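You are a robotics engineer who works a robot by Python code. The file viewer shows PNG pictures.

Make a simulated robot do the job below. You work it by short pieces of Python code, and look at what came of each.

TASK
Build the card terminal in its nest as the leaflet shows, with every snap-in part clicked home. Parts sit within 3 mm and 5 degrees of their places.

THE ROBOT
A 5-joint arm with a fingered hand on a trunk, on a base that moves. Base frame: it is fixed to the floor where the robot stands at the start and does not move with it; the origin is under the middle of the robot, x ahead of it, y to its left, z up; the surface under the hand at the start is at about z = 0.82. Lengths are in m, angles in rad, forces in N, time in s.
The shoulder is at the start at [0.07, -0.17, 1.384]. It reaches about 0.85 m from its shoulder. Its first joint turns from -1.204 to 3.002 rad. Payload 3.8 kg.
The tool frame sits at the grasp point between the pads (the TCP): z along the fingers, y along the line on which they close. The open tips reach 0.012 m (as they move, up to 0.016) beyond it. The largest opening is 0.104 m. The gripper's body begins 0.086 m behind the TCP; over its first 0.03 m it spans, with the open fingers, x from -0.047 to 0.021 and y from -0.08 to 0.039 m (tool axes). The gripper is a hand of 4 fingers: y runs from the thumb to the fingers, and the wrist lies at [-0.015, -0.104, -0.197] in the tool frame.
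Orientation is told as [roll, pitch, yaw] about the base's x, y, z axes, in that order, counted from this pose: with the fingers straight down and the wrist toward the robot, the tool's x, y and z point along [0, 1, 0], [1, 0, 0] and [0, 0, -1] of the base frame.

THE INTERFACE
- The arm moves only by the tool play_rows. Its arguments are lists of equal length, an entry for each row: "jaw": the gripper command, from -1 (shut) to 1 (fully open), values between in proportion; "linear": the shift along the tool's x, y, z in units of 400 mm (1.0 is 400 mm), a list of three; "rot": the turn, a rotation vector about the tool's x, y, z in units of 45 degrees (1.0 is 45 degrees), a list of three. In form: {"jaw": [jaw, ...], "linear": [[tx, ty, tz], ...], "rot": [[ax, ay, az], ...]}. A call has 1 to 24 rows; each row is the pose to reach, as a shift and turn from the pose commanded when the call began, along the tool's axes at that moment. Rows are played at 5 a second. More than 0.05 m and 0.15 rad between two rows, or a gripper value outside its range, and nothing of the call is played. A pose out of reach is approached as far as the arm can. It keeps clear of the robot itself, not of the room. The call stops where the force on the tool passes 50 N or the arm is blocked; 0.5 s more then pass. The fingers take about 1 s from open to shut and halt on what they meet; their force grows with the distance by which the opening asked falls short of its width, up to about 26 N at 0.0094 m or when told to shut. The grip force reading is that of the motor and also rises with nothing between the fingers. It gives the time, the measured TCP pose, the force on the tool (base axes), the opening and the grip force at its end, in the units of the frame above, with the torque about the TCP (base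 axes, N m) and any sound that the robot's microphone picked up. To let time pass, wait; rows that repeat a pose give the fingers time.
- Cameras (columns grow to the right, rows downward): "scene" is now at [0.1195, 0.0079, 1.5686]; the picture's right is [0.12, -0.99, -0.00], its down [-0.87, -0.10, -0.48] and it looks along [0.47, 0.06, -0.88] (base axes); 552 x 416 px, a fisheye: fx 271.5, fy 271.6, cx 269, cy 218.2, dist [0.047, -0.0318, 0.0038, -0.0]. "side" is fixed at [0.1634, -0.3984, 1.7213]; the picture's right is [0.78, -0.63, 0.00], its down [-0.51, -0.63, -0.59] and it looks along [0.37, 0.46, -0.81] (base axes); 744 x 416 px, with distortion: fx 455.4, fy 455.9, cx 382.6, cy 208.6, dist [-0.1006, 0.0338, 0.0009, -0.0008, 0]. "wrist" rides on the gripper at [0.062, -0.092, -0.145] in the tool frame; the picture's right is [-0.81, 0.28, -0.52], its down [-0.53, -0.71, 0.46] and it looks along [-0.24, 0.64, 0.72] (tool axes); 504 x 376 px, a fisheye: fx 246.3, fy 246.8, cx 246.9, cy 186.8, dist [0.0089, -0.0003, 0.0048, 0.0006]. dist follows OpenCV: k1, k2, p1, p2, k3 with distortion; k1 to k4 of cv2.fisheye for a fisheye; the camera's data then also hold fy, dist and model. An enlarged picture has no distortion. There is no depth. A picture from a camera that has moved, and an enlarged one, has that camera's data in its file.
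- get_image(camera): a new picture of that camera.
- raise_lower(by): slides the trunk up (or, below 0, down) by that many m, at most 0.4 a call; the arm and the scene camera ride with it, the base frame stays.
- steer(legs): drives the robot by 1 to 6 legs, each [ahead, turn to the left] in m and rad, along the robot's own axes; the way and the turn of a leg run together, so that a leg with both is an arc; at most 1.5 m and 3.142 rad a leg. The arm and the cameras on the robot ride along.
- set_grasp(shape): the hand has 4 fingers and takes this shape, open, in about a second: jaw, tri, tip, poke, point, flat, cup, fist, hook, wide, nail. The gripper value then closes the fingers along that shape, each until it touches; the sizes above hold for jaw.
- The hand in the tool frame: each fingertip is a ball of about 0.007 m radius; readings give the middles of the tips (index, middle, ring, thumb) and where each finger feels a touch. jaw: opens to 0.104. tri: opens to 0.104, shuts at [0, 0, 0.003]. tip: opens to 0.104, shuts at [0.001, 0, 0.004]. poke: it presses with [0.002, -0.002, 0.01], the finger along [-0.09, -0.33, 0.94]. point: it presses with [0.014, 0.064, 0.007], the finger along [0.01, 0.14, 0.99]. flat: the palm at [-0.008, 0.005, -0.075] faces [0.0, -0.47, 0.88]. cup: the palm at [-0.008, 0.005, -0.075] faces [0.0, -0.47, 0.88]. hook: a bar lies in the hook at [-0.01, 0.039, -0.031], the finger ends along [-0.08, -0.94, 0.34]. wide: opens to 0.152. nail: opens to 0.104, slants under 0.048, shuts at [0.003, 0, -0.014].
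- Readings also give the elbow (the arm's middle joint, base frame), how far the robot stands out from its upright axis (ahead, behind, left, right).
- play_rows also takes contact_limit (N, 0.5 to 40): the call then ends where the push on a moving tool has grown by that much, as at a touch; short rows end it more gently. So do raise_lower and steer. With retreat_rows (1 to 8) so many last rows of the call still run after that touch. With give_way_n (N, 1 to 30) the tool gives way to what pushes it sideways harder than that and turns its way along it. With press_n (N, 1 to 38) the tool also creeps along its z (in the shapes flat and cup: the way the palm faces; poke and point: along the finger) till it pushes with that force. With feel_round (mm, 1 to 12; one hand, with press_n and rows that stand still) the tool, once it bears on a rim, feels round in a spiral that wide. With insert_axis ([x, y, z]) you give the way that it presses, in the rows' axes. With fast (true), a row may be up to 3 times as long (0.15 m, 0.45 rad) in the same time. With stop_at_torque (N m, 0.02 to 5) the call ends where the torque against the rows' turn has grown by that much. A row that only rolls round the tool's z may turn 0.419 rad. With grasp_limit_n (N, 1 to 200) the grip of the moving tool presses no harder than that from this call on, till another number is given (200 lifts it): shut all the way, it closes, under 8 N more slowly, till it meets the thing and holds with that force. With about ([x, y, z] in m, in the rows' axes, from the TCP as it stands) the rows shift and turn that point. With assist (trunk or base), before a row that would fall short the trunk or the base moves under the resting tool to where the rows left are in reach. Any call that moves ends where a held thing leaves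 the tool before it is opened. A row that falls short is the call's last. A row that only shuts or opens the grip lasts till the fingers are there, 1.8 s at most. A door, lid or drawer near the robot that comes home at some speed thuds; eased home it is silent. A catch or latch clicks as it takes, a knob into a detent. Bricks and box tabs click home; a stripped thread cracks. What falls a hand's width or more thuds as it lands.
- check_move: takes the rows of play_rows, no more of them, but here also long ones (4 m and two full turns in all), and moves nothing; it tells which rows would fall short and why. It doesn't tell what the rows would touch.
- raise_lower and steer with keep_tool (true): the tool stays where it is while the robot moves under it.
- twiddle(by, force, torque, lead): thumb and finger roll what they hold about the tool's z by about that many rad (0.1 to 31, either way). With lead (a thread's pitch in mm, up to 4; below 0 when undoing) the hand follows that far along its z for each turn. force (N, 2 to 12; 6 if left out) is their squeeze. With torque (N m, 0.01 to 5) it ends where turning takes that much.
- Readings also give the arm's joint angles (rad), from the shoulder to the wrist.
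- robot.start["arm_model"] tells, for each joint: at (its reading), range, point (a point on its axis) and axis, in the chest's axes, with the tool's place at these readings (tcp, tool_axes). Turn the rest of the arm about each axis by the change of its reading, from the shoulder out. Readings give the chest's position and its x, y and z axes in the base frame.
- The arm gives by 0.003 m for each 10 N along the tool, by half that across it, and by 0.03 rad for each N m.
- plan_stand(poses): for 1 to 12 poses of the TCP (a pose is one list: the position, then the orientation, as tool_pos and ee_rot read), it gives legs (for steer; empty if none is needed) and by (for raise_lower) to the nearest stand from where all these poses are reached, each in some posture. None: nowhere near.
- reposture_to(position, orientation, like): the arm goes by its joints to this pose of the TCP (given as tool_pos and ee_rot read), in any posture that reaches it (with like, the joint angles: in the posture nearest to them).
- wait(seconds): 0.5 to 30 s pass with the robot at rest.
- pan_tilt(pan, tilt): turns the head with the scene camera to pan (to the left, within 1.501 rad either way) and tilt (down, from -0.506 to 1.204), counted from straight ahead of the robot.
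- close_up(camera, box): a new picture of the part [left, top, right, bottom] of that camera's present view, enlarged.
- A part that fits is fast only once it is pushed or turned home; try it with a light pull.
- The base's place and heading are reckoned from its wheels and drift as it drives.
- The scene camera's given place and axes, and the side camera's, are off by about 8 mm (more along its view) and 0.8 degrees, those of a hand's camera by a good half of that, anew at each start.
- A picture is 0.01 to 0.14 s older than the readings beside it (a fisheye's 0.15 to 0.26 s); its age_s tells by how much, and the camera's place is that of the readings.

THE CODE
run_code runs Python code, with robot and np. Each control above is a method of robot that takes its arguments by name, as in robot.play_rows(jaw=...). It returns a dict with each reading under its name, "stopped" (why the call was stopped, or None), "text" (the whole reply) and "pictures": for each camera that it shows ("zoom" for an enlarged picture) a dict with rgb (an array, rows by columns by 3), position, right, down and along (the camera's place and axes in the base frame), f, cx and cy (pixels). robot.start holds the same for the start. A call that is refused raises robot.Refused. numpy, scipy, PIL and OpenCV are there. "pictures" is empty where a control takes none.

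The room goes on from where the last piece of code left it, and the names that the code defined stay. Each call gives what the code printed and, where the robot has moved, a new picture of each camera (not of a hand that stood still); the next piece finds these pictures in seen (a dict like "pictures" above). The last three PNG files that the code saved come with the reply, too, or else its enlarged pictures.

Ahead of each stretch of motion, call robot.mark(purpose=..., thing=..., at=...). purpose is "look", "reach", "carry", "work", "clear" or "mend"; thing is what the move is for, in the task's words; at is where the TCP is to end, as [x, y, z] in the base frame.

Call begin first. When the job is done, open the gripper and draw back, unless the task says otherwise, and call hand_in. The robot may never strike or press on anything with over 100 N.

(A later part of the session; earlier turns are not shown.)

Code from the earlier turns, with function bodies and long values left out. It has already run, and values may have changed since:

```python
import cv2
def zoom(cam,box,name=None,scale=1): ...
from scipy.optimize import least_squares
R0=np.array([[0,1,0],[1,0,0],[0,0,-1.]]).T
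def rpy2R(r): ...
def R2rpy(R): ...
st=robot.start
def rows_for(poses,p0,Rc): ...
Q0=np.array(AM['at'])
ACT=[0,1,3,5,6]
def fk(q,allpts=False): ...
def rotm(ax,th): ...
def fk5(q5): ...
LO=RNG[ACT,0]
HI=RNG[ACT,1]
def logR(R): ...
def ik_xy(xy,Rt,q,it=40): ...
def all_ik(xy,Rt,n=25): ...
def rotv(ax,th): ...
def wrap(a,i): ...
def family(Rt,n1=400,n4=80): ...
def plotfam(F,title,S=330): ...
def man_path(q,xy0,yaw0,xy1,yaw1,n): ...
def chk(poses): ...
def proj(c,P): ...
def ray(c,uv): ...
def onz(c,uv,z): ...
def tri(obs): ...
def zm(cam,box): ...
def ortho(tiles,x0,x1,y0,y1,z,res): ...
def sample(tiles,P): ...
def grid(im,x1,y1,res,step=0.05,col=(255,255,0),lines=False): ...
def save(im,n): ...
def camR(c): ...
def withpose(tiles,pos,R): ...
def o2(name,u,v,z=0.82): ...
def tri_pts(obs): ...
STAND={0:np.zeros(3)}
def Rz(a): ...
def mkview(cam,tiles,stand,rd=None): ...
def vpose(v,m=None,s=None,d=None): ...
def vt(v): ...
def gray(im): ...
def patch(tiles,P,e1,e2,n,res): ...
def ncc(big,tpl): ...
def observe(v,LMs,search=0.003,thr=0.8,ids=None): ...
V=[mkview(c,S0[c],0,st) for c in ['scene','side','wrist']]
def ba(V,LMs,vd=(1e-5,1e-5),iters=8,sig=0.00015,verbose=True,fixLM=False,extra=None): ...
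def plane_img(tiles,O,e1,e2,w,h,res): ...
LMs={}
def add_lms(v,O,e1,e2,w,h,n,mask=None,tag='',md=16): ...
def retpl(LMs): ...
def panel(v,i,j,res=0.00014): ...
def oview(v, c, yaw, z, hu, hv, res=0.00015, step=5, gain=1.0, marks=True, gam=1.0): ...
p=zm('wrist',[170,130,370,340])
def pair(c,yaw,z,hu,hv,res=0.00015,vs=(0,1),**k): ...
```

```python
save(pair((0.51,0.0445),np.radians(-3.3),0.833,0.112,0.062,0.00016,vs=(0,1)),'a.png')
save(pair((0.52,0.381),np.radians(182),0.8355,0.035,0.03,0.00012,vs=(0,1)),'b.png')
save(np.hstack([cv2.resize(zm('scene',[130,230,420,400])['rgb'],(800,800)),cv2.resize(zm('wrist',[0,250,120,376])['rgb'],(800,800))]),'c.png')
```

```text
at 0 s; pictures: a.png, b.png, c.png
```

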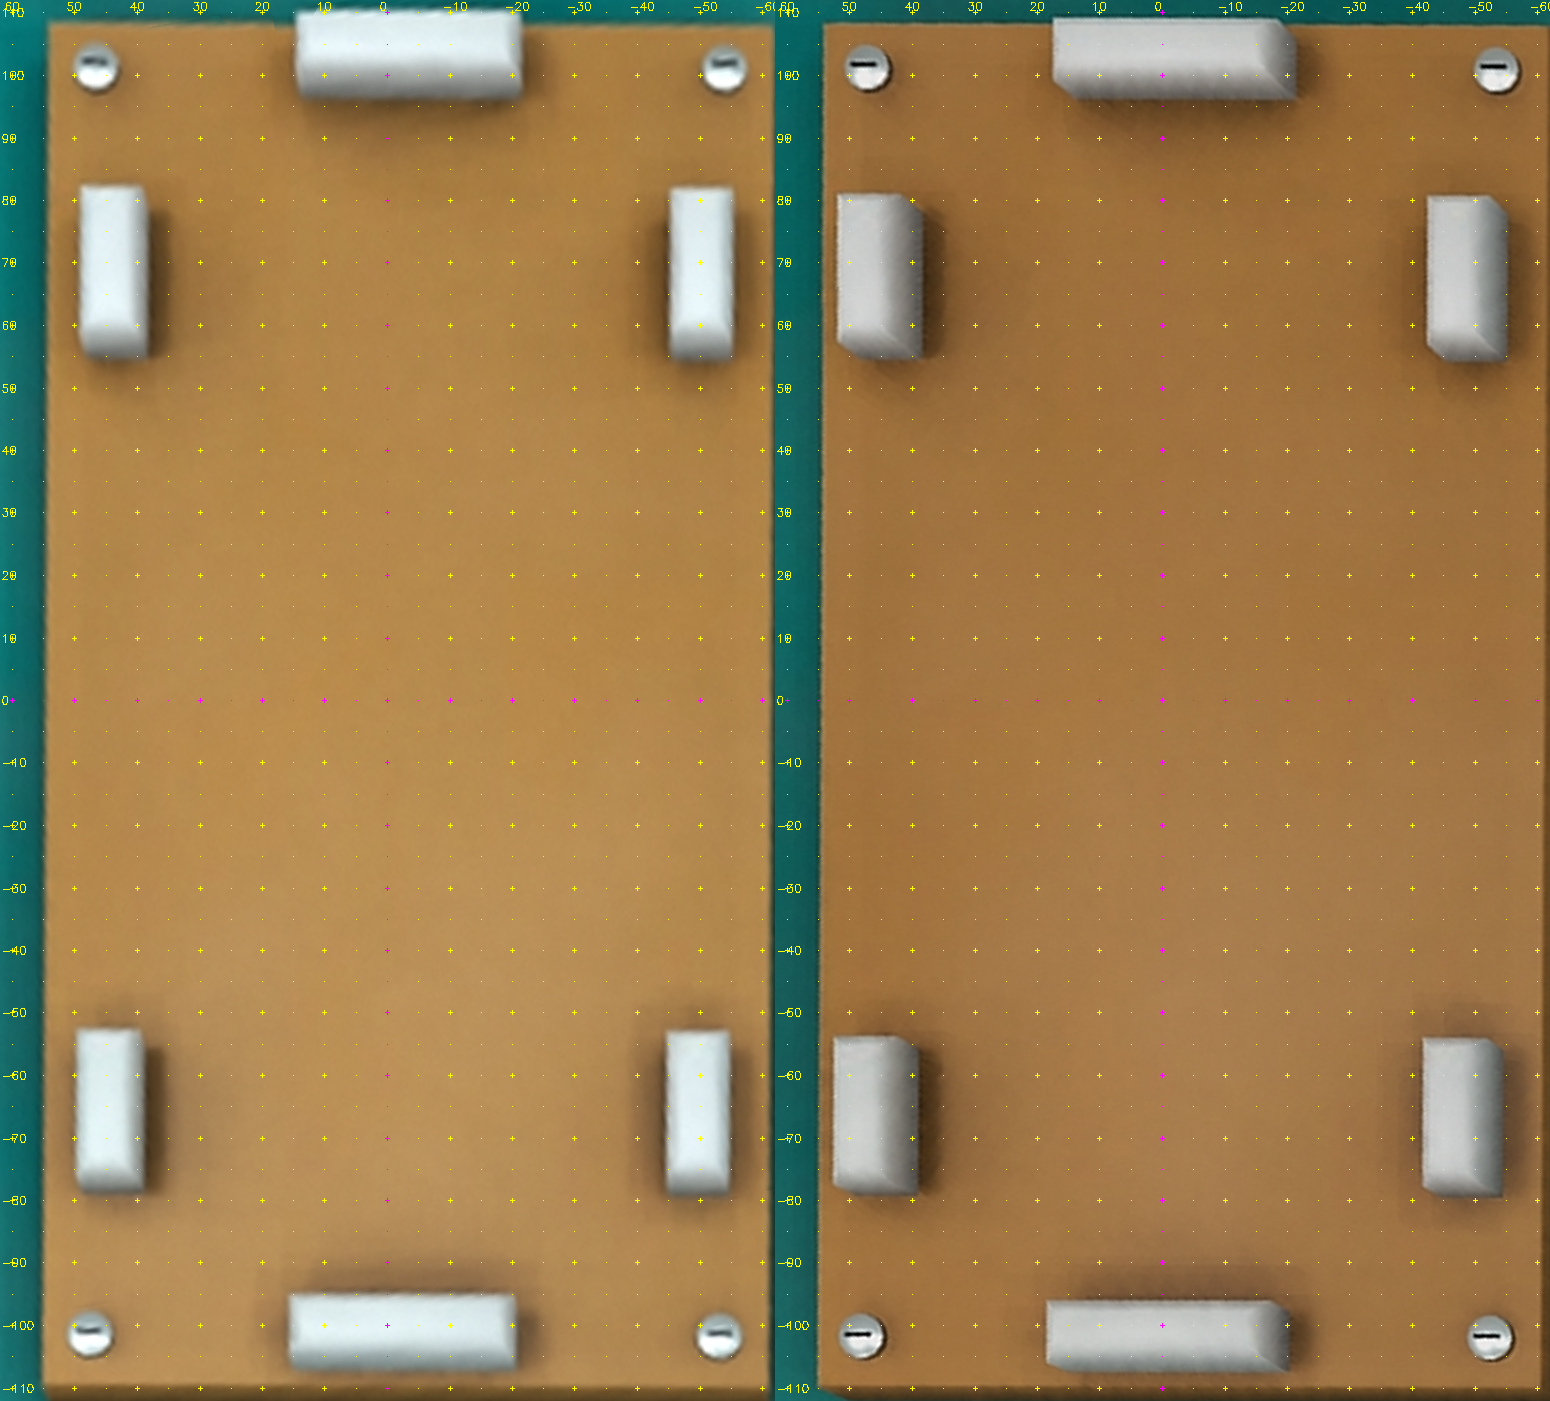

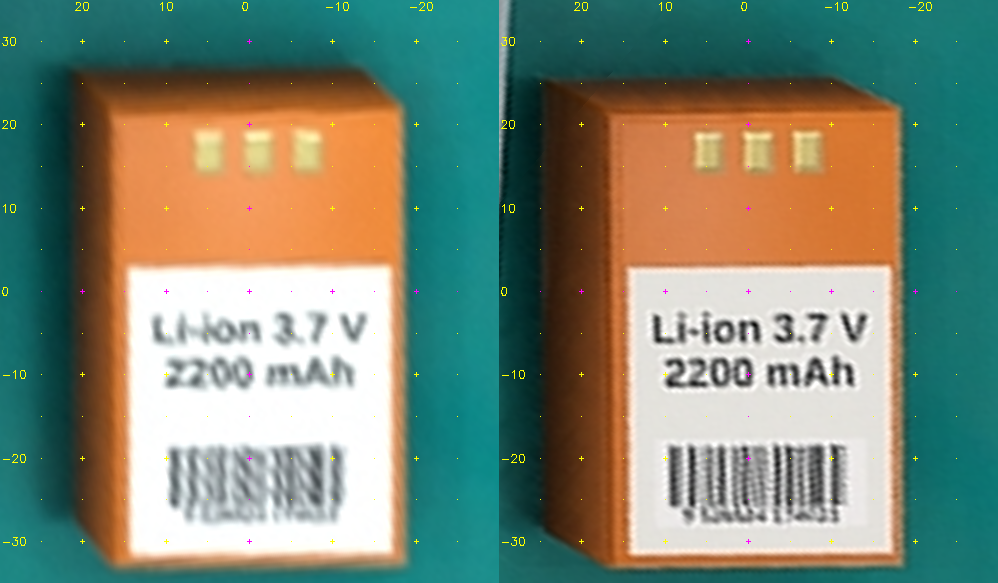

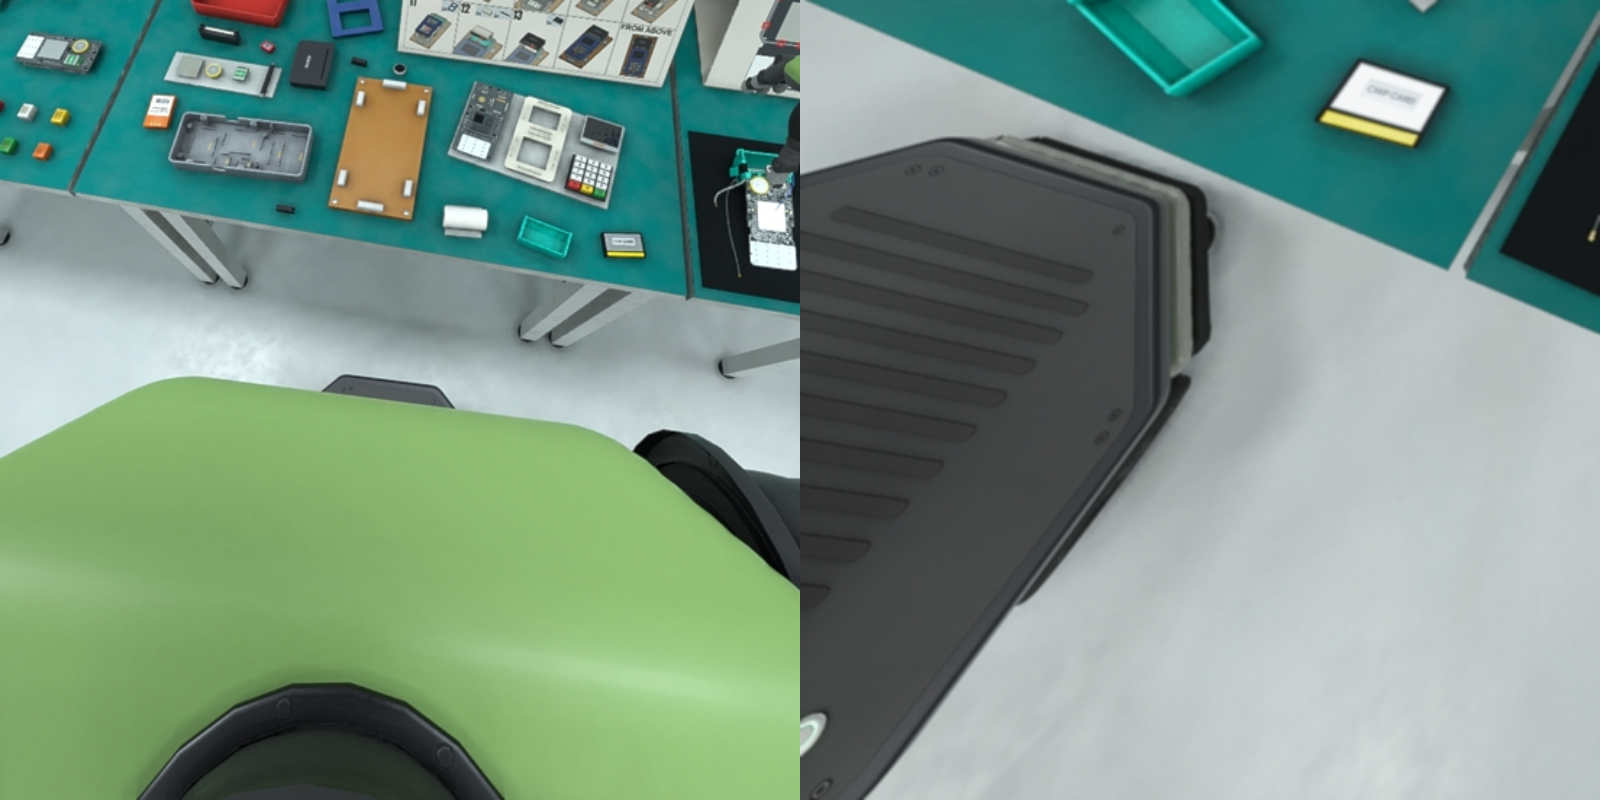

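```python
def Rv(psi): return Rz(psi)@R0
def quality(q):
    p,R,pts,axs=fk5(q)
    Jv=np.cross(axs,p-pts).T;J=np.vstack([Jv[:2],0.3*axs.T])
    Ji=np.linalg.inv(J);g=Jv[2]@Ji
    return np.linalg.svd(J)[1][-1],g[:2],min((q-LO).min(),(HI-q).min())
def sols_at(xy,psi,cache={}):
    key=round(np.degrees(psi)/5)*5
    if key not in cache: cache[key]=family(Rv(np.radians(key+0.7)),240,40)
    F=cache[key];d=np.hypot(F[:,0]-xy[0],F[:,1]-xy[1]);idx=np.argsort(d)[:60];out=[];tried=[]
    for i in idx:
        if d[i]>0.12: break
        q=F[i,3:8]
        if any(np.abs(q-t).max()<0.35 for t in tried): continue
        tried.append(q);s=ik_xy(xy,Rv(psi),q)
        if s is None or np.any(s[0]<LO) or np.any(s[0]>HI) or s[1]>0: continue
        if not any(np.abs(s[0]-t[0]).max()<1e-2 for t in out): out.append(s)
    return out
for psi in [-165,-120,-90,0,90]:
    print('psi',psi)
    for y in [-0.33,-0.42,-0.5,-0.58,-0.68]:
        for x in [0.1,0.2,0.3,0.37,0.44,0.52]:
            for s in sols_at((x,y),np.radians(psi)):
                m,g,mar=quality(s[0])
                if s[1]>-0.62 and m>0.02: print('  ',(x,y),np.round(s[0],2),'z %.3f'%s[1],'sv %.3f'%m,'slope',np.round(g,2),'mar %.2f'%mar)
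T0=vt(V[0]);T1=vt(V[1])
c0=vpose(V[0])[0]
for uv in [(500,1128),(578,1130),(1322,1172),(1400,1176)]:
    X=o2('',*uv);d=V[0]['R'].T@(X-V[0]['pos']);d=vpose(V[0])[1]@d;print(c0+d*(0.01-c0[2])/d[2])
```

```text
psi -165
   (0.37, -0.5) [ 0.64  0.49  0.31 -1.54  2.47] z -0.583 sv 0.045 slope [ 1.18 -0.72] mar 0.28
   (0.37, -0.58) [ 0.73  0.64  0.32 -1.62  2.31] z -0.507 sv 0.054 slope [ 1.51 -1.24] mar 0.28
   (0.3, -0.68) [ 0.8   0.85  0.16 -1.52  2.09] z -0.451 sv 0.065 slope [ 1.22 -1.8 ] mar 0.12
psi -120
   (0.1, -0.42) [-0.74  0.58  1.89 -1.57  2.4 ] z -0.576 sv 0.056 slope [-0.03  1.42] mar 0.41
   (0.2, -0.42) [-0.46  0.55  1.84 -1.76  2.25] z -0.558 sv 0.059 slope [0.41 1.43] mar 0.25
   (0.3, -0.5) [-0.08  0.57  1.34 -1.58  2.05] z -0.585 sv 0.055 slope [0.87 0.84] mar 0.43
   (0.37, -0.5) [ 0.11  0.6   1.42 -1.81  1.94] z -0.504 sv 0.054 slope [1.57 1.01] mar 0.20
   (0.37, -0.58) [ 0.24  0.64  0.96 -1.47  1.85] z -0.549 sv 0.053 slope [1.4  0.14] mar 0.54
   (0.44, -0.58) [ 0.46  0.73  1.2  -1.88  1.69] z -0.384 sv 0.030 slope [5.45 0.31] mar 0.13
   (0.3, -0.68) [ 0.45  0.73  0.26 -0.93  1.69] z -0.582 sv 0.047 slope [ 0.76 -1.  ] mar 0.22
   (0.37, -0.68) [ 0.51  0.76  0.52 -1.23  1.64] z -0.506 sv 0.056 slope [ 1.51 -1.03] mar 0.49
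psi -90
   (0.2, -0.42) [-0.72  0.79  2.16 -1.6   2.06] z -0.493 sv 0.069 slope [-0.05  1.25] mar 0.35
   (0.3, -0.42) [-0.35  0.68  2.05 -1.78  1.78] z -0.469 sv 0.067 slope [0.54 1.49] mar 0.23
   (0.37, -0.42) [-0.06  0.65  2.02 -1.97  1.61] z -0.409 sv 0.053 slope [1.27 2.01] mar 0.04
   (0.1, -0.5) [-1.11  1.04  1.95 -1.15  2.46] z -0.528 sv 0.022 slope [-1.31  1.05] mar 0.04
   (0.2, -0.5) [-0.62  0.75  1.7  -1.22  1.97] z -0.579 sv 0.055 slope [-0.1   0.96] mar 0.54
   (0.3, -0.5) [-0.3   0.67  1.58 -1.35  1.75] z -0.564 sv 0.062 slope [0.4  0.96] mar 0.66
   (0.37, -0.5) [-0.09  0.65  1.55 -1.48  1.62] z -0.523 sv 0.063 slope [0.81 1.04] mar 0.53
   (0.44, -0.5) [ 0.16  0.65  1.56 -1.68  1.48] z -0.442 sv 0.056 slope [1.66 1.34] mar 0.33
   (0.1, -0.58) [-0.76  0.81  1.37 -0.79  2.09] z -0.618 sv 0.027 slope [-0.8   1.17] mar 0.39
   (0.37, -0.58) [ 0.06  0.65  1.04 -1.09  1.53] z -0.585 sv 0.048 slope [0.78 0.52] mar 0.91
   (0.44, -0.58) [ 0.25  0.66  1.08 -1.28  1.42] z -0.513 sv 0.053 slope [1.36 0.5 ] mar 0.73
   (0.37, -0.68) [ 0.51  0.71  0.23 -0.62  1.25] z -0.578 sv 0.029 slope [ 0.78 -0.99] mar 0.19
   (0.44, -0.68) [ 1.08  1.01  1.16 -1.94  0.73] z -0.071 sv 0.130 slope [-1.47  0.53] mar 0.06
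   (0.44, -0.68) [ 0.58  0.73  0.46 -0.91  1.19] z -0.503 sv 0.043 slope [ 1.45 -0.87] mar 0.42
psi 0
   (0.2, -0.33) [-0.93  0.73  1.94 -0.37  0.73] z -0.559 sv 0.053 slope [1.13 0.27] mar 0.23
   (0.3, -0.33) [-0.93  1.33  2.26 -0.69  1.33] z -0.436 sv 0.050 slope [1.04 0.92] mar 0.23
   (0.37, -0.33) [-0.93  1.82  2.26 -0.69  1.82] z -0.383 sv 0.063 slope [0.53 0.72] mar 0.23
   (0.2, -0.42) [-0.93  0.91  1.69 -0.12  0.91] z -0.572 sv 0.075 slope [0.77 0.01] mar 0.23
   (0.3, -0.42) [-0.93  1.3   1.9  -0.33  1.3 ] z -0.487 sv 0.075 slope [0.85 0.29] mar 0.23
   (0.37, -0.42) [-0.93  1.63  1.94 -0.36  1.63] z -0.432 sv 0.082 slope [0.73 0.33] mar 0.23
   (0.2, -0.5) [-0.93  1.05  1.46  0.11  1.05] z -0.564 sv 0.095 slope [ 0.6  -0.22] mar 0.23
   (0.3, -0.5) [-0.93  1.35  1.62 -0.05  1.35] z -0.496 sv 0.097 slope [ 0.73 -0.07] mar 0.23
   (0.37, -0.5) [-0.93  1.59  1.65 -0.08  1.59] z -0.443 sv 0.102 slope [ 0.75 -0.03] mar 0.23
   (0.1, -0.58) [-0.93  0.98  1.02  0.55  0.98] z -0.573 sv 0.108 slope [ 0.25 -0.6 ] mar 0.23
   (0.2, -0.58) [-0.93  1.16  1.22  0.35  1.16] z -0.536 sv 0.115 slope [ 0.49 -0.49] mar 0.23
   (0.3, -0.58) [-0.93  1.41  1.35  0.22  1.41] z -0.477 sv 0.116 slope [ 0.67 -0.4 ] mar 0.23
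   (0.1, -0.68) [-0.93  1.15  0.7   0.87  1.15] z -0.489 sv 0.101 slope [ 0.1  -1.17] mar 0.23
   (0.2, -0.68) [-0.93  1.31  0.87  0.7   1.31] z -0.463 sv 0.105 slope [ 0.41 -1.04] mar 0.23
   (0.3, -0.68) [-0.93  1.52  0.96  0.61  1.52] z -0.409 sv 0.099 slope [ 0.69 -1.05] mar 0.23
psi 90
   (0.37, -0.33) [-1.03  2.17  1.74  0.64  0.78] z -0.375 sv 0.124 slope [1.04 0.37] mar 0.12
   (0.44, -0.33) [-0.84  2.3   1.62  0.88  0.98] z -0.273 sv 0.093 slope [2.14 0.67] mar 0.27
   (0.37, -0.42) [-1.13  2.09  1.43  0.91  0.67] z -0.386 sv 0.118 slope [ 0.99 -0.12] mar 0.03
   (0.44, -0.42) [-0.97  2.21  1.3   1.12  0.85] z -0.292 sv 0.094 slope [ 1.86 -0.19] mar 0.18
   (0.44, -0.5) [-1.02  2.18  0.94  1.46  0.8 ] z -0.242 sv 0.065 slope [ 2.62 -1.28] mar 0.14
[0.4742 0.5135 0.01  ]
[0.4717 0.4316 0.01  ]
[ 0.4237 -0.3467  0.01  ]
[ 0.4192 -0.428   0.01  ]
at 0 s; pictures: none, as the robot has not moved
```

```python
LOG=[]
def rep(r,tag='',full=False):
    global RD
    RD=r if 'tool_pos' in r else RD
    LOG.append((tag,{k:v for k,v in r.items() if k!='pictures'}))
    if full: print(r['text']);return r
    known=('time','tool_pos','ee_rot','ft_force','moment','gripper_width','grip_force','shape','fingertips','joint angles','elbow','trunk travel','robot x','stands out','chest','head pan')
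    extra=[l for l in r['text'].split('\n') if l and not l.startswith(known)]
    print(tag,'t=%.1f'%r['time'],'pos',r['tool_pos'],'rot',r['ee_rot'],'F',r['ft_force'],'M',r['moment'],'w',r['gripper_width'],'g',r['grip_force'],'| '+' | '.join(extra) if extra else '')
    return r
RD=st
robot.mark(purpose='look',thing='bench and floor to the right',at=list(st['tool_pos']))
r=rep(robot.pan_tilt(pan=-0.75,tilt=0.95),'head',full=True)
```

```text
time: 1.6
tool_pos: [0.4731, -0.3855, 1.0279]
ee_rot: [-0.001, -0.001, -0.001]
ft_force: [0.4, 0.1, 0.1]
moment: [-0.02, 0.0, -0.02]
gripper_width: 0.1039
grip_force: 0.2
shape: jaw
fingertips: [[0.0061, 0.0584, 0.003], [-0.0106, 0.059, 0.004], [-0.0279, 0.0588, -0.0006], [0.0006, -0.0583, 0.0019]]
joint angles: [-0.925, 2.129, 0.0, 1.918, 0.0, -0.347, 2.129]
elbow: [0.2341, -0.4573, 1.4702]
trunk travel left (down, up): [-0.836, 0.104]
robot x, y, heading: [-0.0001, 0.0005, -0.004]
stands out: [0.55, 0.272, 0.309, 0.533]
chest position: [0.0004, -0.0005, 1.3836]
chest axes: [[1.0, 0.0, 0.0], [0.0, 1.0, 0.0003], [0.0, -0.0003, 1.0]]
head pan, tilt: [-0.75, 0.951]
at 2 s; pictures: scene, wrist, side
```

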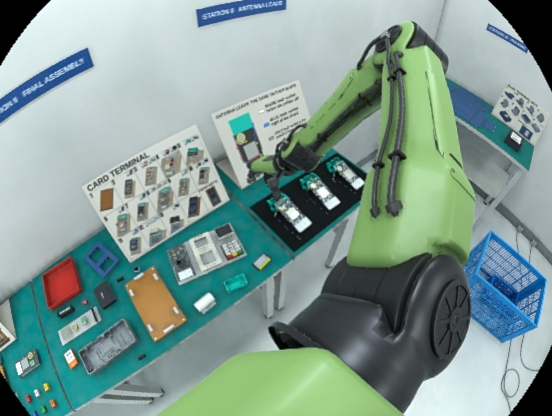

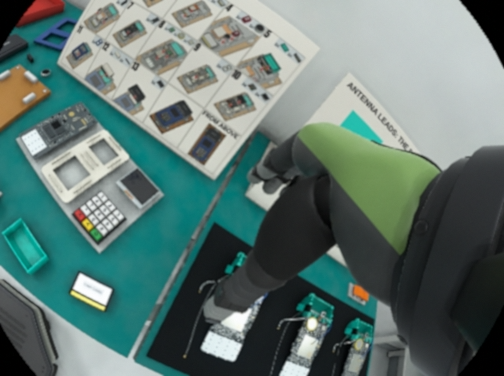

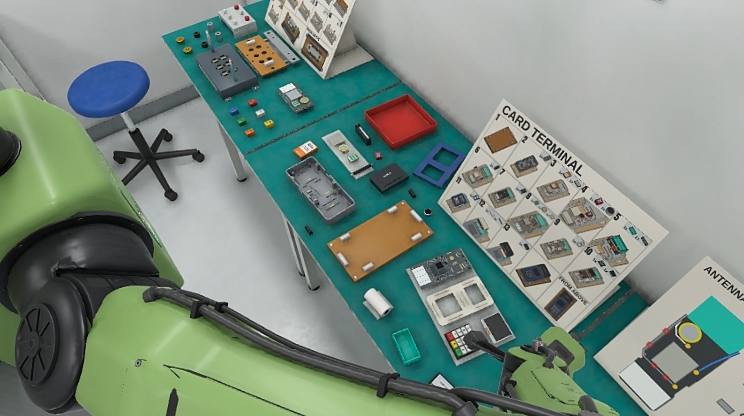

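```python
BOX={'scene':(84,84),'wrist':(80,80),'side':(120,67)}
CURS=0
def take(cam,pts,mx=30,margin=10):
    raw=robot.get_image(camera=cam)['pictures'][cam];H,W=raw['rgb'].shape[:2]
    v=dict(cam=cam,pos=np.array(raw['position']),R=camR(raw),stand=CURS,d=np.zeros(6),obs={},rd={k:x for k,x in RD.items() if k!='pictures'},raw=raw)
    p,R=vpose(v);c=withpose([raw],p,R)[0];pts=np.array(pts).reshape(-1,3)
    d=pts-p;ok=d@R[:,2]>0.5*np.linalg.norm(d,axis=1);uv=proj(c,pts[ok])
    uv=uv[(uv[:,0]>4)&(uv[:,0]<W-4)&(uv[:,1]>4)&(uv[:,1]<H-4)]
    bw,bh=BOX[cam];tiles=[]
    while len(uv) and len(tiles)<mx:
        best=None
        for a in uv[::max(1,len(uv)//60)]:
            m=(np.abs(uv[:,0]-a[0])<bw/2-margin)&(np.abs(uv[:,1]-a[1])<bh/2-margin)
            if best is None or m.sum()>best.sum():best=m
        for _ in range(3):
            a=(uv[best].min(0)+uv[best].max(0))/2
            best=(np.abs(uv[:,0]-a[0])<=bw/2-margin)&(np.abs(uv[:,1]-a[1])<=bh/2-margin)
        x=min(max(a[0]-bw/2,0),W-bw);y=min(max(a[1]-bh/2,0),H-bh)
        try: tiles.append(zm(cam,[int(x),int(y),int(x)+bw,int(y)+bh]))
        except robot.Refused as e: pass
        uv=uv[~best]
    v['tiles']=tiles
    return v
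def area(c,h,z=0.835,step=0.01,hy=None):
    hy=h if hy is None else hy
    return np.array([[c[0]+a,c[1]+b,z] for a in np.arange(-h,h+1e-6,step) for b in np.arange(-hy,hy+1e-6,step)])
def lmpts(): return np.array([L['P'] for L in LMs.values() if not L.get('off')])
def act(): return [k for k,L in LMs.items() if not L.get('off')]
v=take('scene',lmpts(),mx=16);print(len(v['tiles']),observe(v,LMs,search=0.008,thr=0.8));V.append(v)
ks=ba(V,LMs,vd=(1e-4,1e-4));print(v['d']*1000)
raw=v['raw']
def rawray(c,uv):
    x=(uv[0]-c['cx'])/c['f'];y=(uv[1]-c['cy'])/c['fy'];td=np.hypot(x,y);k=c['dist'];th=td
    for _ in range(30): th=td/(1+k[0]*th**2+k[1]*th**4+k[2]*th**6+k[3]*th**8)
    return c['along']*np.cos(th)+np.sin(th)*(x*c['right']+y*c['down'])/td
for uv,z in [((492,232),0.25),((548,300),0.25),((503,341),0.25),((467,268),0.25),((470,310),0),((503,341),0),((510,370),0),((520,330),0)]:
    d=rawray(raw,uv);print(uv,raw['position']+d*(z-raw['position'][2])/d[2])
save(cv2.resize(raw['rgb'][200:416,380:552],None,fx=3,fy=3,interpolation=cv2.INTER_CUBIC),'a.png')
```

```text
15 321
[(322, 0.09), (307, 0.073), (183, 0.021), (321, 0.129)]
scene [  5.4  -6.9   3.5  11.7   2.2 -10.3] +- [0.6 2.1 3.3 0.5 1.9 2.6]
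side [ -0.8   2.5  -5.3 -10.    1.7   4.4] +- [0.4 2.8 2.9 2.3 2.3 3.4]
wrist [ 5.2  0.9 -1.9 -2.4  1.9 -9. ] +- [1.7 2.2 2.9 2.1 2.1 3.5]
[-0.1114 -0.4417 -0.7031 -0.0066  0.0021  0.0021]
(492, 232) [-0.3998 -1.8073  0.25  ]
(548, 300) [-1.1145 -1.6852  0.25  ]
(503, 341) [-0.8013 -1.106   0.25  ]
(467, 268) [-0.3292 -1.3489  0.25  ]
(470, 310) [-0.5858 -1.3069  0.    ]
(503, 341) [-0.9725 -1.3041  0.    ]
(510, 370) [-1.1538 -1.1629  0.    ]
(520, 330) [-1.1011 -1.4955  0.    ]
at 2 s; pictures: a.png
```

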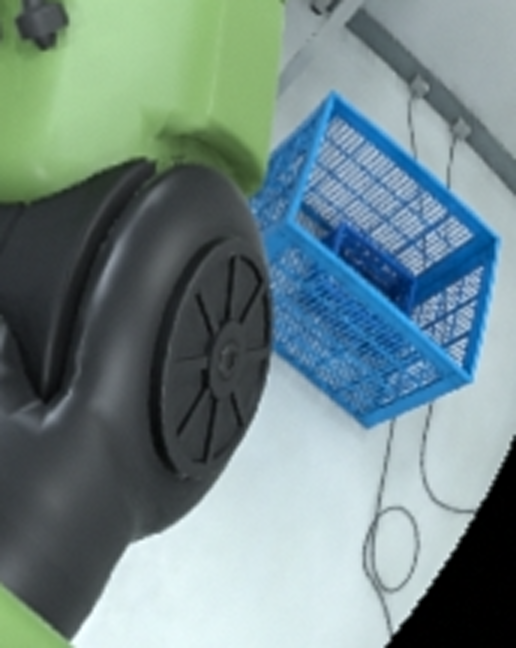

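```python
ks=ba(V,LMs,vd=(1e-3,4e-4));print([np.round(v['d']*1000,2) for v in V])
from scipy.optimize import minimize
QC=Q0[ACT].copy()
def yaw_of(R): return np.arctan2(R[1,1],R[0,1])
def plan(qa,qb,zmin=-9,n=14,wt=30,zmax=9):
    s=np.linspace(0,1,n+1)[1:-1,None];x0=(qa*(1-s)+qb*s)
    def res(x):
        Q=np.vstack([qa,x.reshape(-1,5),qb]);r=[];P=[]
        for q in Q:
            p,R,_,_=fk5(q);P.append(p)
            r+=[wt*R[0,2]/n,wt*R[1,2]/n,300*max(zmin-p[2],0)/n,300*max(p[2]-zmax,0)/n]
        P=np.array(P)
        return np.r_[r,np.diff(Q,axis=0).ravel(),3*np.diff(P,axis=0).ravel()]
    o=least_squares(res,np.clip(x0,LO+0.02,HI-0.02).ravel(),bounds=(np.tile(LO+0.015,n-1),np.tile(HI-0.015,n-1)),max_nfev=30)
    return np.vstack([qa,o.x.reshape(-1,5),qb])
from scipy.interpolate import CubicSpline
def timed(Q,vl=0.04,vr=0.135,vq=0.16,nmin=2):
    cs=CubicSpline(np.linspace(0,1,len(Q)),Q) if len(Q)>2 else (lambda s:Q[0]+np.asarray(s)[...,None]*(Q[1]-Q[0]))
    s=np.linspace(0,1,121);qq=cs(s);F=[fk5(q)[:2] for q in qq]
    d=np.array([max(np.linalg.norm(F[i+1][0]-F[i][0])/vl,np.linalg.norm(logR(F[i+1][1]@F[i][1].T))/vr,np.abs(qq[i+1]-qq[i]).max()/vq) for i in range(120)])
    L=np.r_[0,np.cumsum(d+1e-9)];n=max(nmin,int(np.ceil(L[-1]))+2)
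    w=np.ones(n)
    if n>=4: w[[0,-1]]=0.3;w[[1,-2]]=0.7
    t=np.cumsum(w)/w.sum()*L[-1]
    return cs(np.interp(t,L,s))
def qrows(Qs,q0):
    p0,R0_=fk5(q0)[:2];return rows_for([fk5(q)[:2] for q in Qs],p0,R0_)
def summ(Qs):
    F=[fk5(q) for q in Qs];P=np.array([f[0] for f in F])
    print(len(Qs),'rows; min',P.min(0),'max',P.max(0),'tilt %.1f'%max(np.degrees(np.arccos(min(1,-f[1][2,2]))) for f in F))
    return P
def ikq(xy,psi,branch):
    if branch=='down': seed=[-0.1,0.65,1.6,-1.55,1.6]
    else: seed=np.array([-0.93,1.6,1.7,-0.15,1.6])+np.clip(psi/1.57,-0.3,1.2)*np.array([-0.08,0.55,-0.4,1.2,-0.8])
    s=ik_xy(xy,Rv(psi),seed,60)
    if s is None: return None
    return s[0]
qb=ikq((0.27,-0.405),np.radians(-87),'down');print(qb,fk5(qb)[0],quality(qb))
for zmin in (-9,-0.50):
    Q=plan(QC,qb,zmin);Qs=timed(Q);P=summ(Qs);print(np.round(np.c_[Q,[fk5(q)[0] for q in Q]],2))
    lin,rot=qrows(Qs,QC);print(robot.check_move(jaw=[1]*len(lin[:24]),linear=lin[:24],rot=rot[:24])['text'].split('\n')[0])
save(np.zeros((8,8,3),np.uint8),'a.png')
```

```text
[(322, 0.075), (307, 0.076), (183, 0.021), (321, 0.111)]
scene [ 4.6 -5.7  3.7 10.8  1.2 -9.5] +- [1.7 2.5 3.5 0.8 2.  2.7]
side [-1.6  2.2 -4.5 -8.5  1.1  4.6] +- [1.6 3.  3.1 2.4 2.3 3.5]
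wrist [ 3.9  0.9 -1.9 -2.   1.6 -7.6] +- [2.3 2.7 3.2 2.2 2.2 3.6]
[array([0.14, 0.58, 1.13, 0.14, 0.02, 0.01]), array([-0.,  0., -0., -0.,  0.,  0.]), array([ 0.11,  0.03, -0.05, -0.02,  0.02, -0.08]), array([-0.1 , -0.64, -1.09, -0.1 , -0.02, -0.05])]
[-0.4706  0.7109  2.1763 -1.7754  1.8294] [ 0.27   -0.405  -0.4607] (np.float64(0.06869612211139534), array([0.3385, 1.4902]), np.float64(0.23168695351959556))
15 rows; min [ 0.2559 -0.4117 -0.4644] max [ 0.4645 -0.386  -0.3615] tilt 0.6
[[-0.93  2.13  1.92 -0.35  2.13  0.47 -0.38 -0.36]
 [-0.94  2.04  1.97 -0.43  2.08  0.45 -0.39 -0.37]
 [-0.95  1.94  2.01 -0.52  2.04  0.42 -0.4  -0.39]
 [-0.96  1.84  2.06 -0.6   2.    0.4  -0.4  -0.4 ]
 [-0.97  1.74  2.1  -0.69  1.96  0.37 -0.4  -0.41]
 [-0.97  1.62  2.13 -0.78  1.93  0.34 -0.41 -0.43]
 [-0.96  1.51  2.16 -0.87  1.9   0.32 -0.41 -0.43]
 [-0.94  1.39  2.19 -0.97  1.87  0.3  -0.41 -0.44]
 [-0.91  1.27  2.21 -1.07  1.84  0.28 -0.41 -0.45]
 [-0.87  1.15  2.23 -1.17  1.82  0.27 -0.41 -0.45]
 [-0.81  1.04  2.23 -1.29  1.81  0.26 -0.41 -0.46]
 [-0.74  0.93  2.23 -1.4   1.8   0.26 -0.41 -0.46]
 [-0.66  0.84  2.22 -1.53  1.8   0.26 -0.41 -0.46]
 [-0.56  0.77  2.2  -1.65  1.81  0.26 -0.41 -0.46]
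 [-0.47  0.71  2.18 -1.78  1.83  0.27 -0.41 -0.46]]
every row is in reach
15 rows; min [ 0.2559 -0.4117 -0.4644] max [ 0.4645 -0.386  -0.3615] tilt 0.6
[[-0.93  2.13  1.92 -0.35  2.13  0.47 -0.38 -0.36]
 [-0.94  2.04  1.97 -0.43  2.08  0.45 -0.39 -0.37]
 [-0.95  1.94  2.01 -0.52  2.04  0.42 -0.4  -0.39]
 [-0.96  1.84  2.06 -0.6   2.    0.4  -0.4  -0.4 ]
 [-0.97  1.74  2.1  -0.69  1.96  0.37 -0.4  -0.41]
 [-0.97  1.62  2.13 -0.78  1.93  0.34 -0.41 -0.43]
 [-0.96  1.51  2.16 -0.87  1.9   0.32 -0.41 -0.43]
 [-0.94  1.39  2.19 -0.97  1.87  0.3  -0.41 -0.44]
 [-0.91  1.27  2.21 -1.07  1.84  0.28 -0.41 -0.45]
 [-0.87  1.15  2.23 -1.17  1.82  0.27 -0.41 -0.45]
 [-0.81  1.04  2.23 -1.29  1.81  0.26 -0.41 -0.46]
 [-0.74  0.93  2.23 -1.4   1.8   0.26 -0.41 -0.46]
 [-0.66  0.84  2.22 -1.53  1.8   0.26 -0.41 -0.46]
 [-0.56  0.77  2.2  -1.65  1.81  0.26 -0.41 -0.46]
 [-0.47  0.71  2.18 -1.78  1.83  0.27 -0.41 -0.46]]
every row is in reach
at 2 s; pictures: scene, wrist, side, a.png
```

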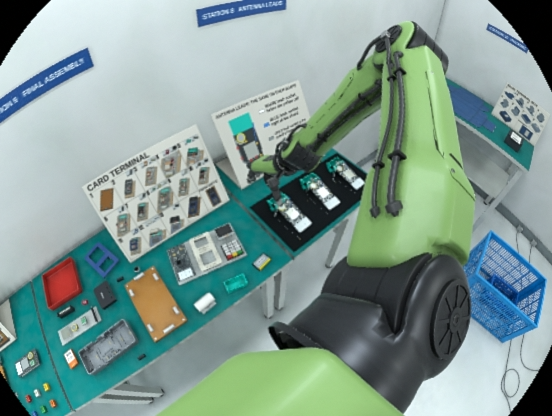

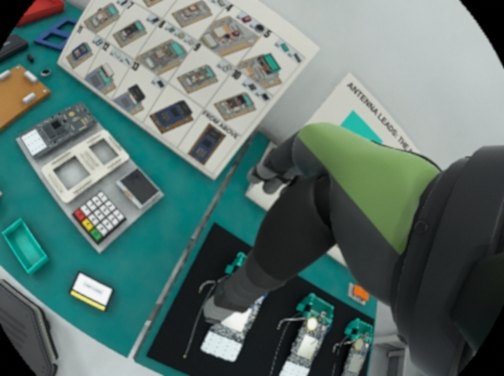

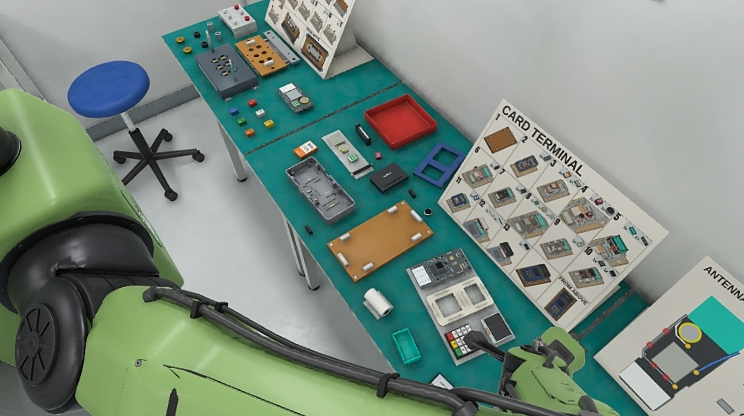

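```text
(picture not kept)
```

```python
def steer(legs,tag='steer'):
    global CURS
    r=rep(robot.steer(legs=legs),tag);s=STAND[CURS].copy();CURS+=1;STAND[CURS]=s
    print('  odo',r['robot x, y, heading'],'chest',r['chest position'],'q',r['joint angles']);return r
robot.mark(purpose='reach',thing='bottom shell',at=[0.478,0.242,0.84])
r=steer([[0.06,0],[0,1.51]])
v=take('scene',lmpts(),mx=12);print(len(v['tiles']),observe(v,LMs,search=0.015,thr=0.85));V.append(v)
w=take('wrist',lmpts(),mx=10);print(len(w['tiles']),observe(w,LMs,search=0.015,thr=0.85));V.append(w)
ks=ba(V,LMs,vd=(1e-3,4e-4));print(STAND)
```

```text
steer t=6.4 pos [0.4607, 0.461, 1.0281] rot [0.001, -0.001, 1.536] F [-0.4, 0.0, 0.4] M [0.0, -0.02, 0.01] w 0.1036 g 0.1 
  odo [0.0596, -0.0019, 1.54] chest [0.0619, -0.0015, 1.3844] q [-0.927, 2.133, 0.0, 1.918, 0.0, -0.347, 2.133]
12 175
10 30
[(322, 0.076), (307, 0.08), (183, 0.02), (321, 0.114), (175, 0.067), (30, 0.023)]
scene [ 5.  -5.4  3.8 10.8  1.3 -9.3] +- [0.8 2.1 3.1 0.8 1.9 2.7]
side [ -1.1   3.7  -5.3 -10.9   0.9   6.3] +- [0.6 2.3 3.  2.3 2.3 3.5]
wrist [  4.6   1.4  -2.1  -2.9   0.4 -10.1] +- [2.1 1.9 2.8 2.1 2.2 3.5]
{0: array([0., 0., 0.]), 1: array([-0.0035, -0.0011, -0.0081])}
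at 6 s; pictures: scene, wrist, side, 201_zoom.png, 202_zoom.png, 203_zoom.png
```

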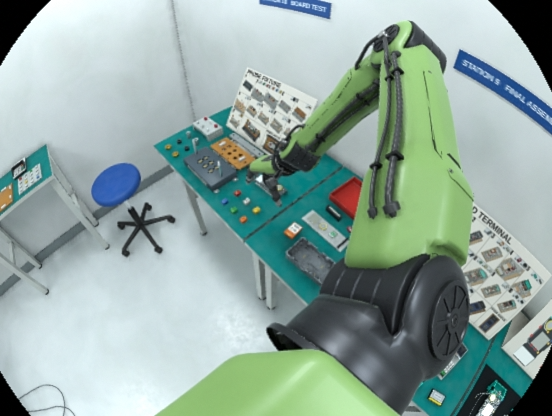

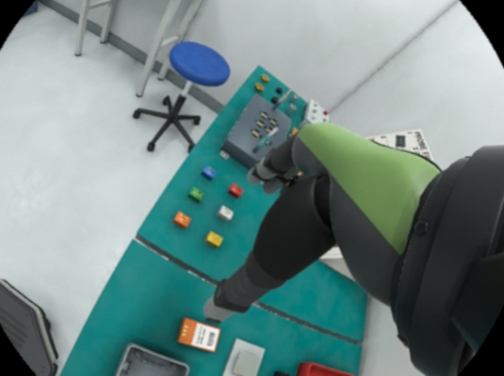

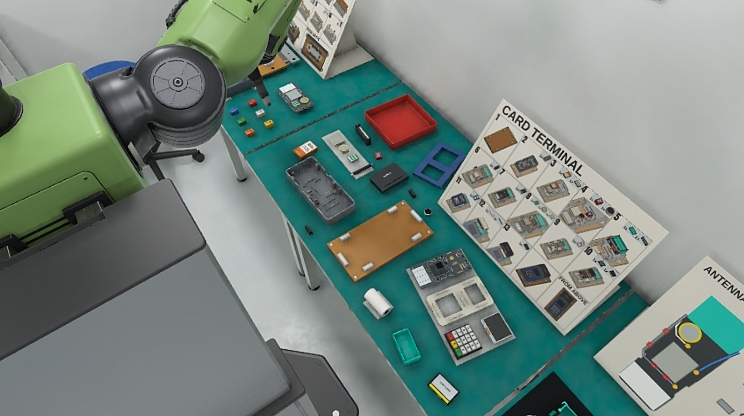

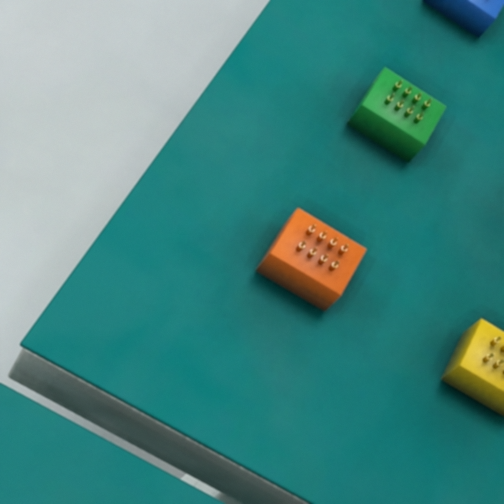

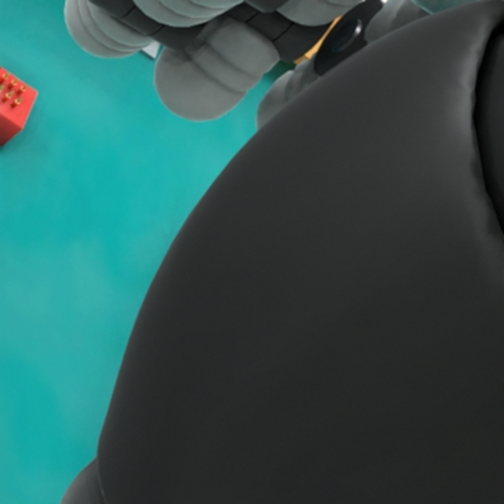

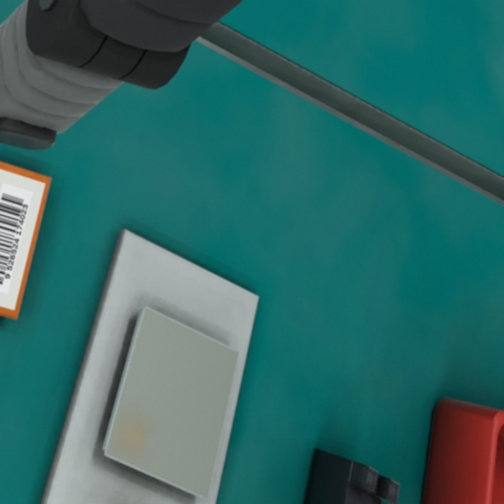

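```python
def none(): save(np.zeros((4,4,3),np.uint8),'n.png')
def chest():
    s=STAND[CURS];Z=Rz(s[2]);A=np.array(RD['chest axes']).T;U,_,Vt=np.linalg.svd(A)
    return Z@np.array(RD['chest position'])+[s[0],s[1],0],Z@U@Vt
def chead(): return np.arctan2(chest()[1][1,0],chest()[1][0,0])
JAW=1.0
def play(Qs,jaw=None,tag='arm',**kw):
    global QC,JAW
    Qs=np.array(Qs);j1=JAW if jaw is None else jaw
    js=np.linspace(JAW,j1,len(Qs)+1)[1:] if np.isscalar(j1) else np.array(j1)
    for i in range(0,len(Qs),24):
        lin,rot=qrows(Qs[i:i+24],QC)
        r=robot.play_rows(jaw=[float(a) for a in js[i:i+24]],linear=lin,rot=rot,**kw);rep(r,tag)
        QC=Qs[i:i+24][-1].copy();JAW=float(js[i:i+24][-1])
        dq=np.array(r['joint angles'])[ACT]-QC;print('  dq',np.round(dq*1000),'chest z',r['chest position'][2])
        if r['stopped']: print('STOPPED',r['stopped']);break
    return r
def torel(xy,yaw):
    c,Rc=chest();h=chead();return (Rz(-h)@(np.r_[xy[0],xy[1],0]-c))[:2],yaw-h
def toolw(q=None):
    c,Rc=chest();p,R=fk5(QC if q is None else q)[:2];return c+Rc@p,Rc@R
xy,psi=torel((0.478,0.242),np.radians(-0.7));qb=ikq(xy,psi,'down');print(xy,psi,qb)
Qs=timed(plan(QC,qb));P=summ(Qs);print(toolw(qb)[0])
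assert P[:,2].min()+chest()[0][2]>0.90
r=play(Qs)
print(r['text']);none()
```

```text
[ 0.262  -0.4092] -1.5421849880830927 [-0.4941  0.7133  2.1555 -1.7506  1.8634]
15 rows; min [ 0.2519 -0.4163 -0.4706] max [ 0.4644 -0.3862 -0.3616] tilt 0.6
[0.4778 0.2421 0.9149]
arm t=9.6 pos [0.479, 0.2493, 0.9146] rot [0.005, 0.002, -0.004] F [0.0, -0.2, 0.1] M [0.02, -0.03, 0.01] w 0.1036 g 0.0 | joints allow a turn about the tool's z of: [0.175, -0.698]
  dq [ 2. -1. -0.  2.  3.] chest z 1.3844
time: 9.6
tool_pos: [0.479, 0.2493, 0.9146]
ee_rot: [0.005, 0.002, -0.004]
ft_force: [0.0, -0.2, 0.1]
moment: [0.02, -0.03, 0.01]
gripper_width: 0.1036
grip_force: 0.0
shape: jaw
fingertips: [[0.0061, 0.0584, 0.003], [-0.0106, 0.059, 0.004], [-0.0279, 0.0588, -0.0006], [0.0006, -0.0583, 0.0019]]
joint angles: [-0.492, 0.712, 0.0, 2.155, 0.0, -1.749, 1.866]
elbow: [0.449, -0.0384, 1.1425]
joints allow a turn about the tool's z of: [0.175, -0.698]
trunk travel left (down, up): [-0.836, 0.104]
robot x, y, heading: [0.0596, -0.0019, 1.54]
stands out: [0.339, 0.272, 0.309, 0.486]
chest position: [0.0616, -0.0013, 1.3844]
chest axes: [[0.0335, 0.9994, 0.0], [-0.9994, 0.0335, 0.0003], [0.0003, 0.0, 1.0]]
head pan, tilt: [-0.75, 0.951]
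at 10 s; pictures: scene, wrist, side
```

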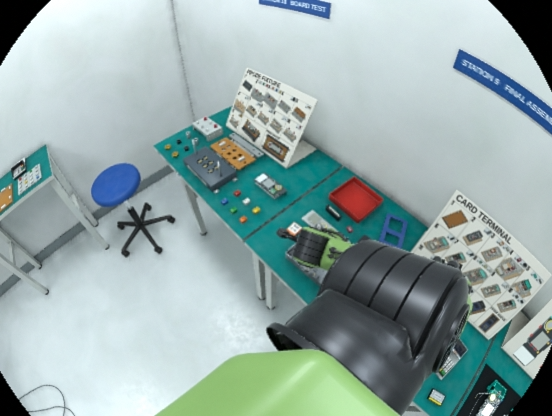

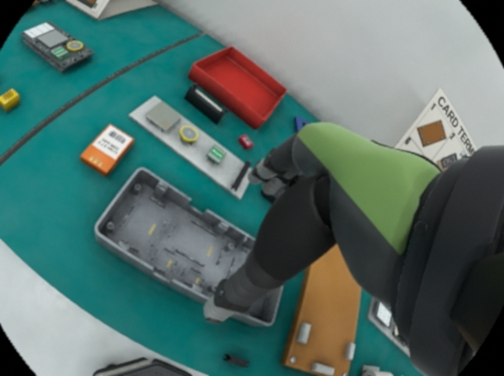

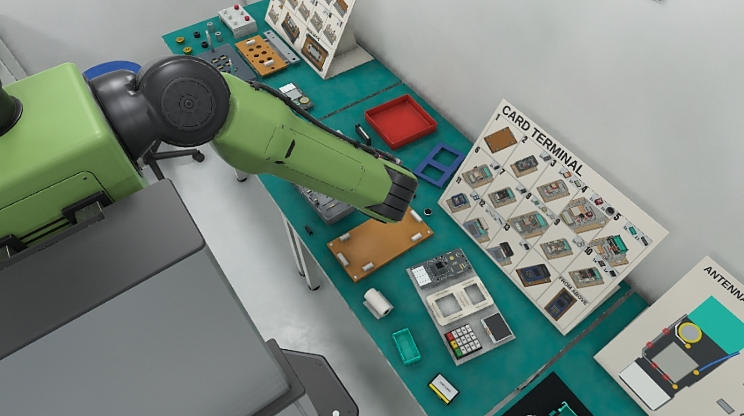

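```python
w=take('wrist',np.vstack([lmpts(),area((0.478,0.242),0.04,hy=0.1,step=0.02)]),mx=16);print(len(w['tiles']),observe(w,LMs,search=0.008,thr=0.8));V.append(w)
v=take('scene',lmpts(),mx=10);print(len(v['tiles']),observe(v,LMs,search=0.004,thr=0.85));V.append(v)
ks=ba(V,LMs,vd=(1e-3,4e-4));print(STAND);print([np.round(v['d']*1000,2) for v in V])
# wrist camera in the tool frame, as given
for v in V:
    if v['cam']=='wrist':
        rd=v['rd'];Rt=rpy2R(rd['ee_rot']);print(Rt.T@(v['pos']-rd['tool_pos']),logR(Rt.T@v['R']))
        A=np.array(rd['chest axes']).T;p,R=fk5(np.array(rd['joint angles'])[ACT])[:2];p=A@p+rd['chest position'];R=A@R
        print('   fk',R.T@(v['pos']-p),logR(R.T@v['R']))
im=ortho(vt(V[0]),0.3,0.85,-0.6,0.9,0.83,0.001)
for k in ks:
    P=LMs[k]['P']
    if LMs[k]['tag']=='table':
        uv=(int((0.9-P[1])/0.001),int((0.85-P[0])/0.001));cv2.circle(im,uv,2,(255,0,0) if k in w['obs'] else (0,0,255),-1);cv2.putText(im,'%.0f'%(P[2]*1000-800),uv,0,0.35,(255,0,255))
save(im,'b.png')
```

```text
16 26
10 212
[(322, 0.089), (307, 0.086), (183, 0.02), (321, 0.122), (175, 0.066), (30, 0.028), (26, 0.724), (212, 0.058)]
scene [  5.3  -2.3   8.2  11.3   0.1 -10.2] +- [0.7 1.2 1.6 0.6 1.6 2.5]
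side [-0.9  6.6 -1.4 -9.3  2.3  2. ] +- [0.6 1.2 1.6 0.8 1.8 2.5]
wrist [ 2.6  4.7  0.1 -0.1  2.5 -7.1] +- [1.2 1.1 1.5 1.5 1.3 2.1]
{0: array([0., 0., 0.]), 1: array([-0.0031, -0.0007, -0.0079])}
[array([ 0.14, -0.67,  0.77,  0.06,  0.08, -0.26]), array([-0.,  0., -0., -0.,  0.,  0.]), array([-0.33, -0.44,  1.69,  0.04,  0.4 ,  0.42]), array([-0.22, -1.79, -1.46, -0.39,  0.07, -0.18]), array([-0.09,  0.9 ,  0.29,  0.16, -0.22, -0.02]), array([-0.65, -0.53,  0.99, -0.23, -0.33, -0.17]), array([ 1.05,  1.1 , -2.68,  0.19, -0.05, -0.32]), array([0.22, 1.53, 0.48, 0.23, 0.07, 0.41])]
[ 0.063  -0.0918 -0.1452] [-0.5804  0.8397  2.4872]
   fk [ 0.0622 -0.0925 -0.1447] [-0.5828  0.8404  2.4872]
[ 0.0613 -0.0939 -0.1448] [-0.5809  0.8386  2.486 ]
   fk [ 0.0613 -0.0923 -0.1439] [-0.5823  0.8423  2.4873]
[ 0.0621 -0.091  -0.1439] [-0.5846  0.8431  2.488 ]
   fk [ 0.063  -0.0911 -0.1436] [-0.5823  0.8431  2.4857]
at 10 s; pictures: b.png
```

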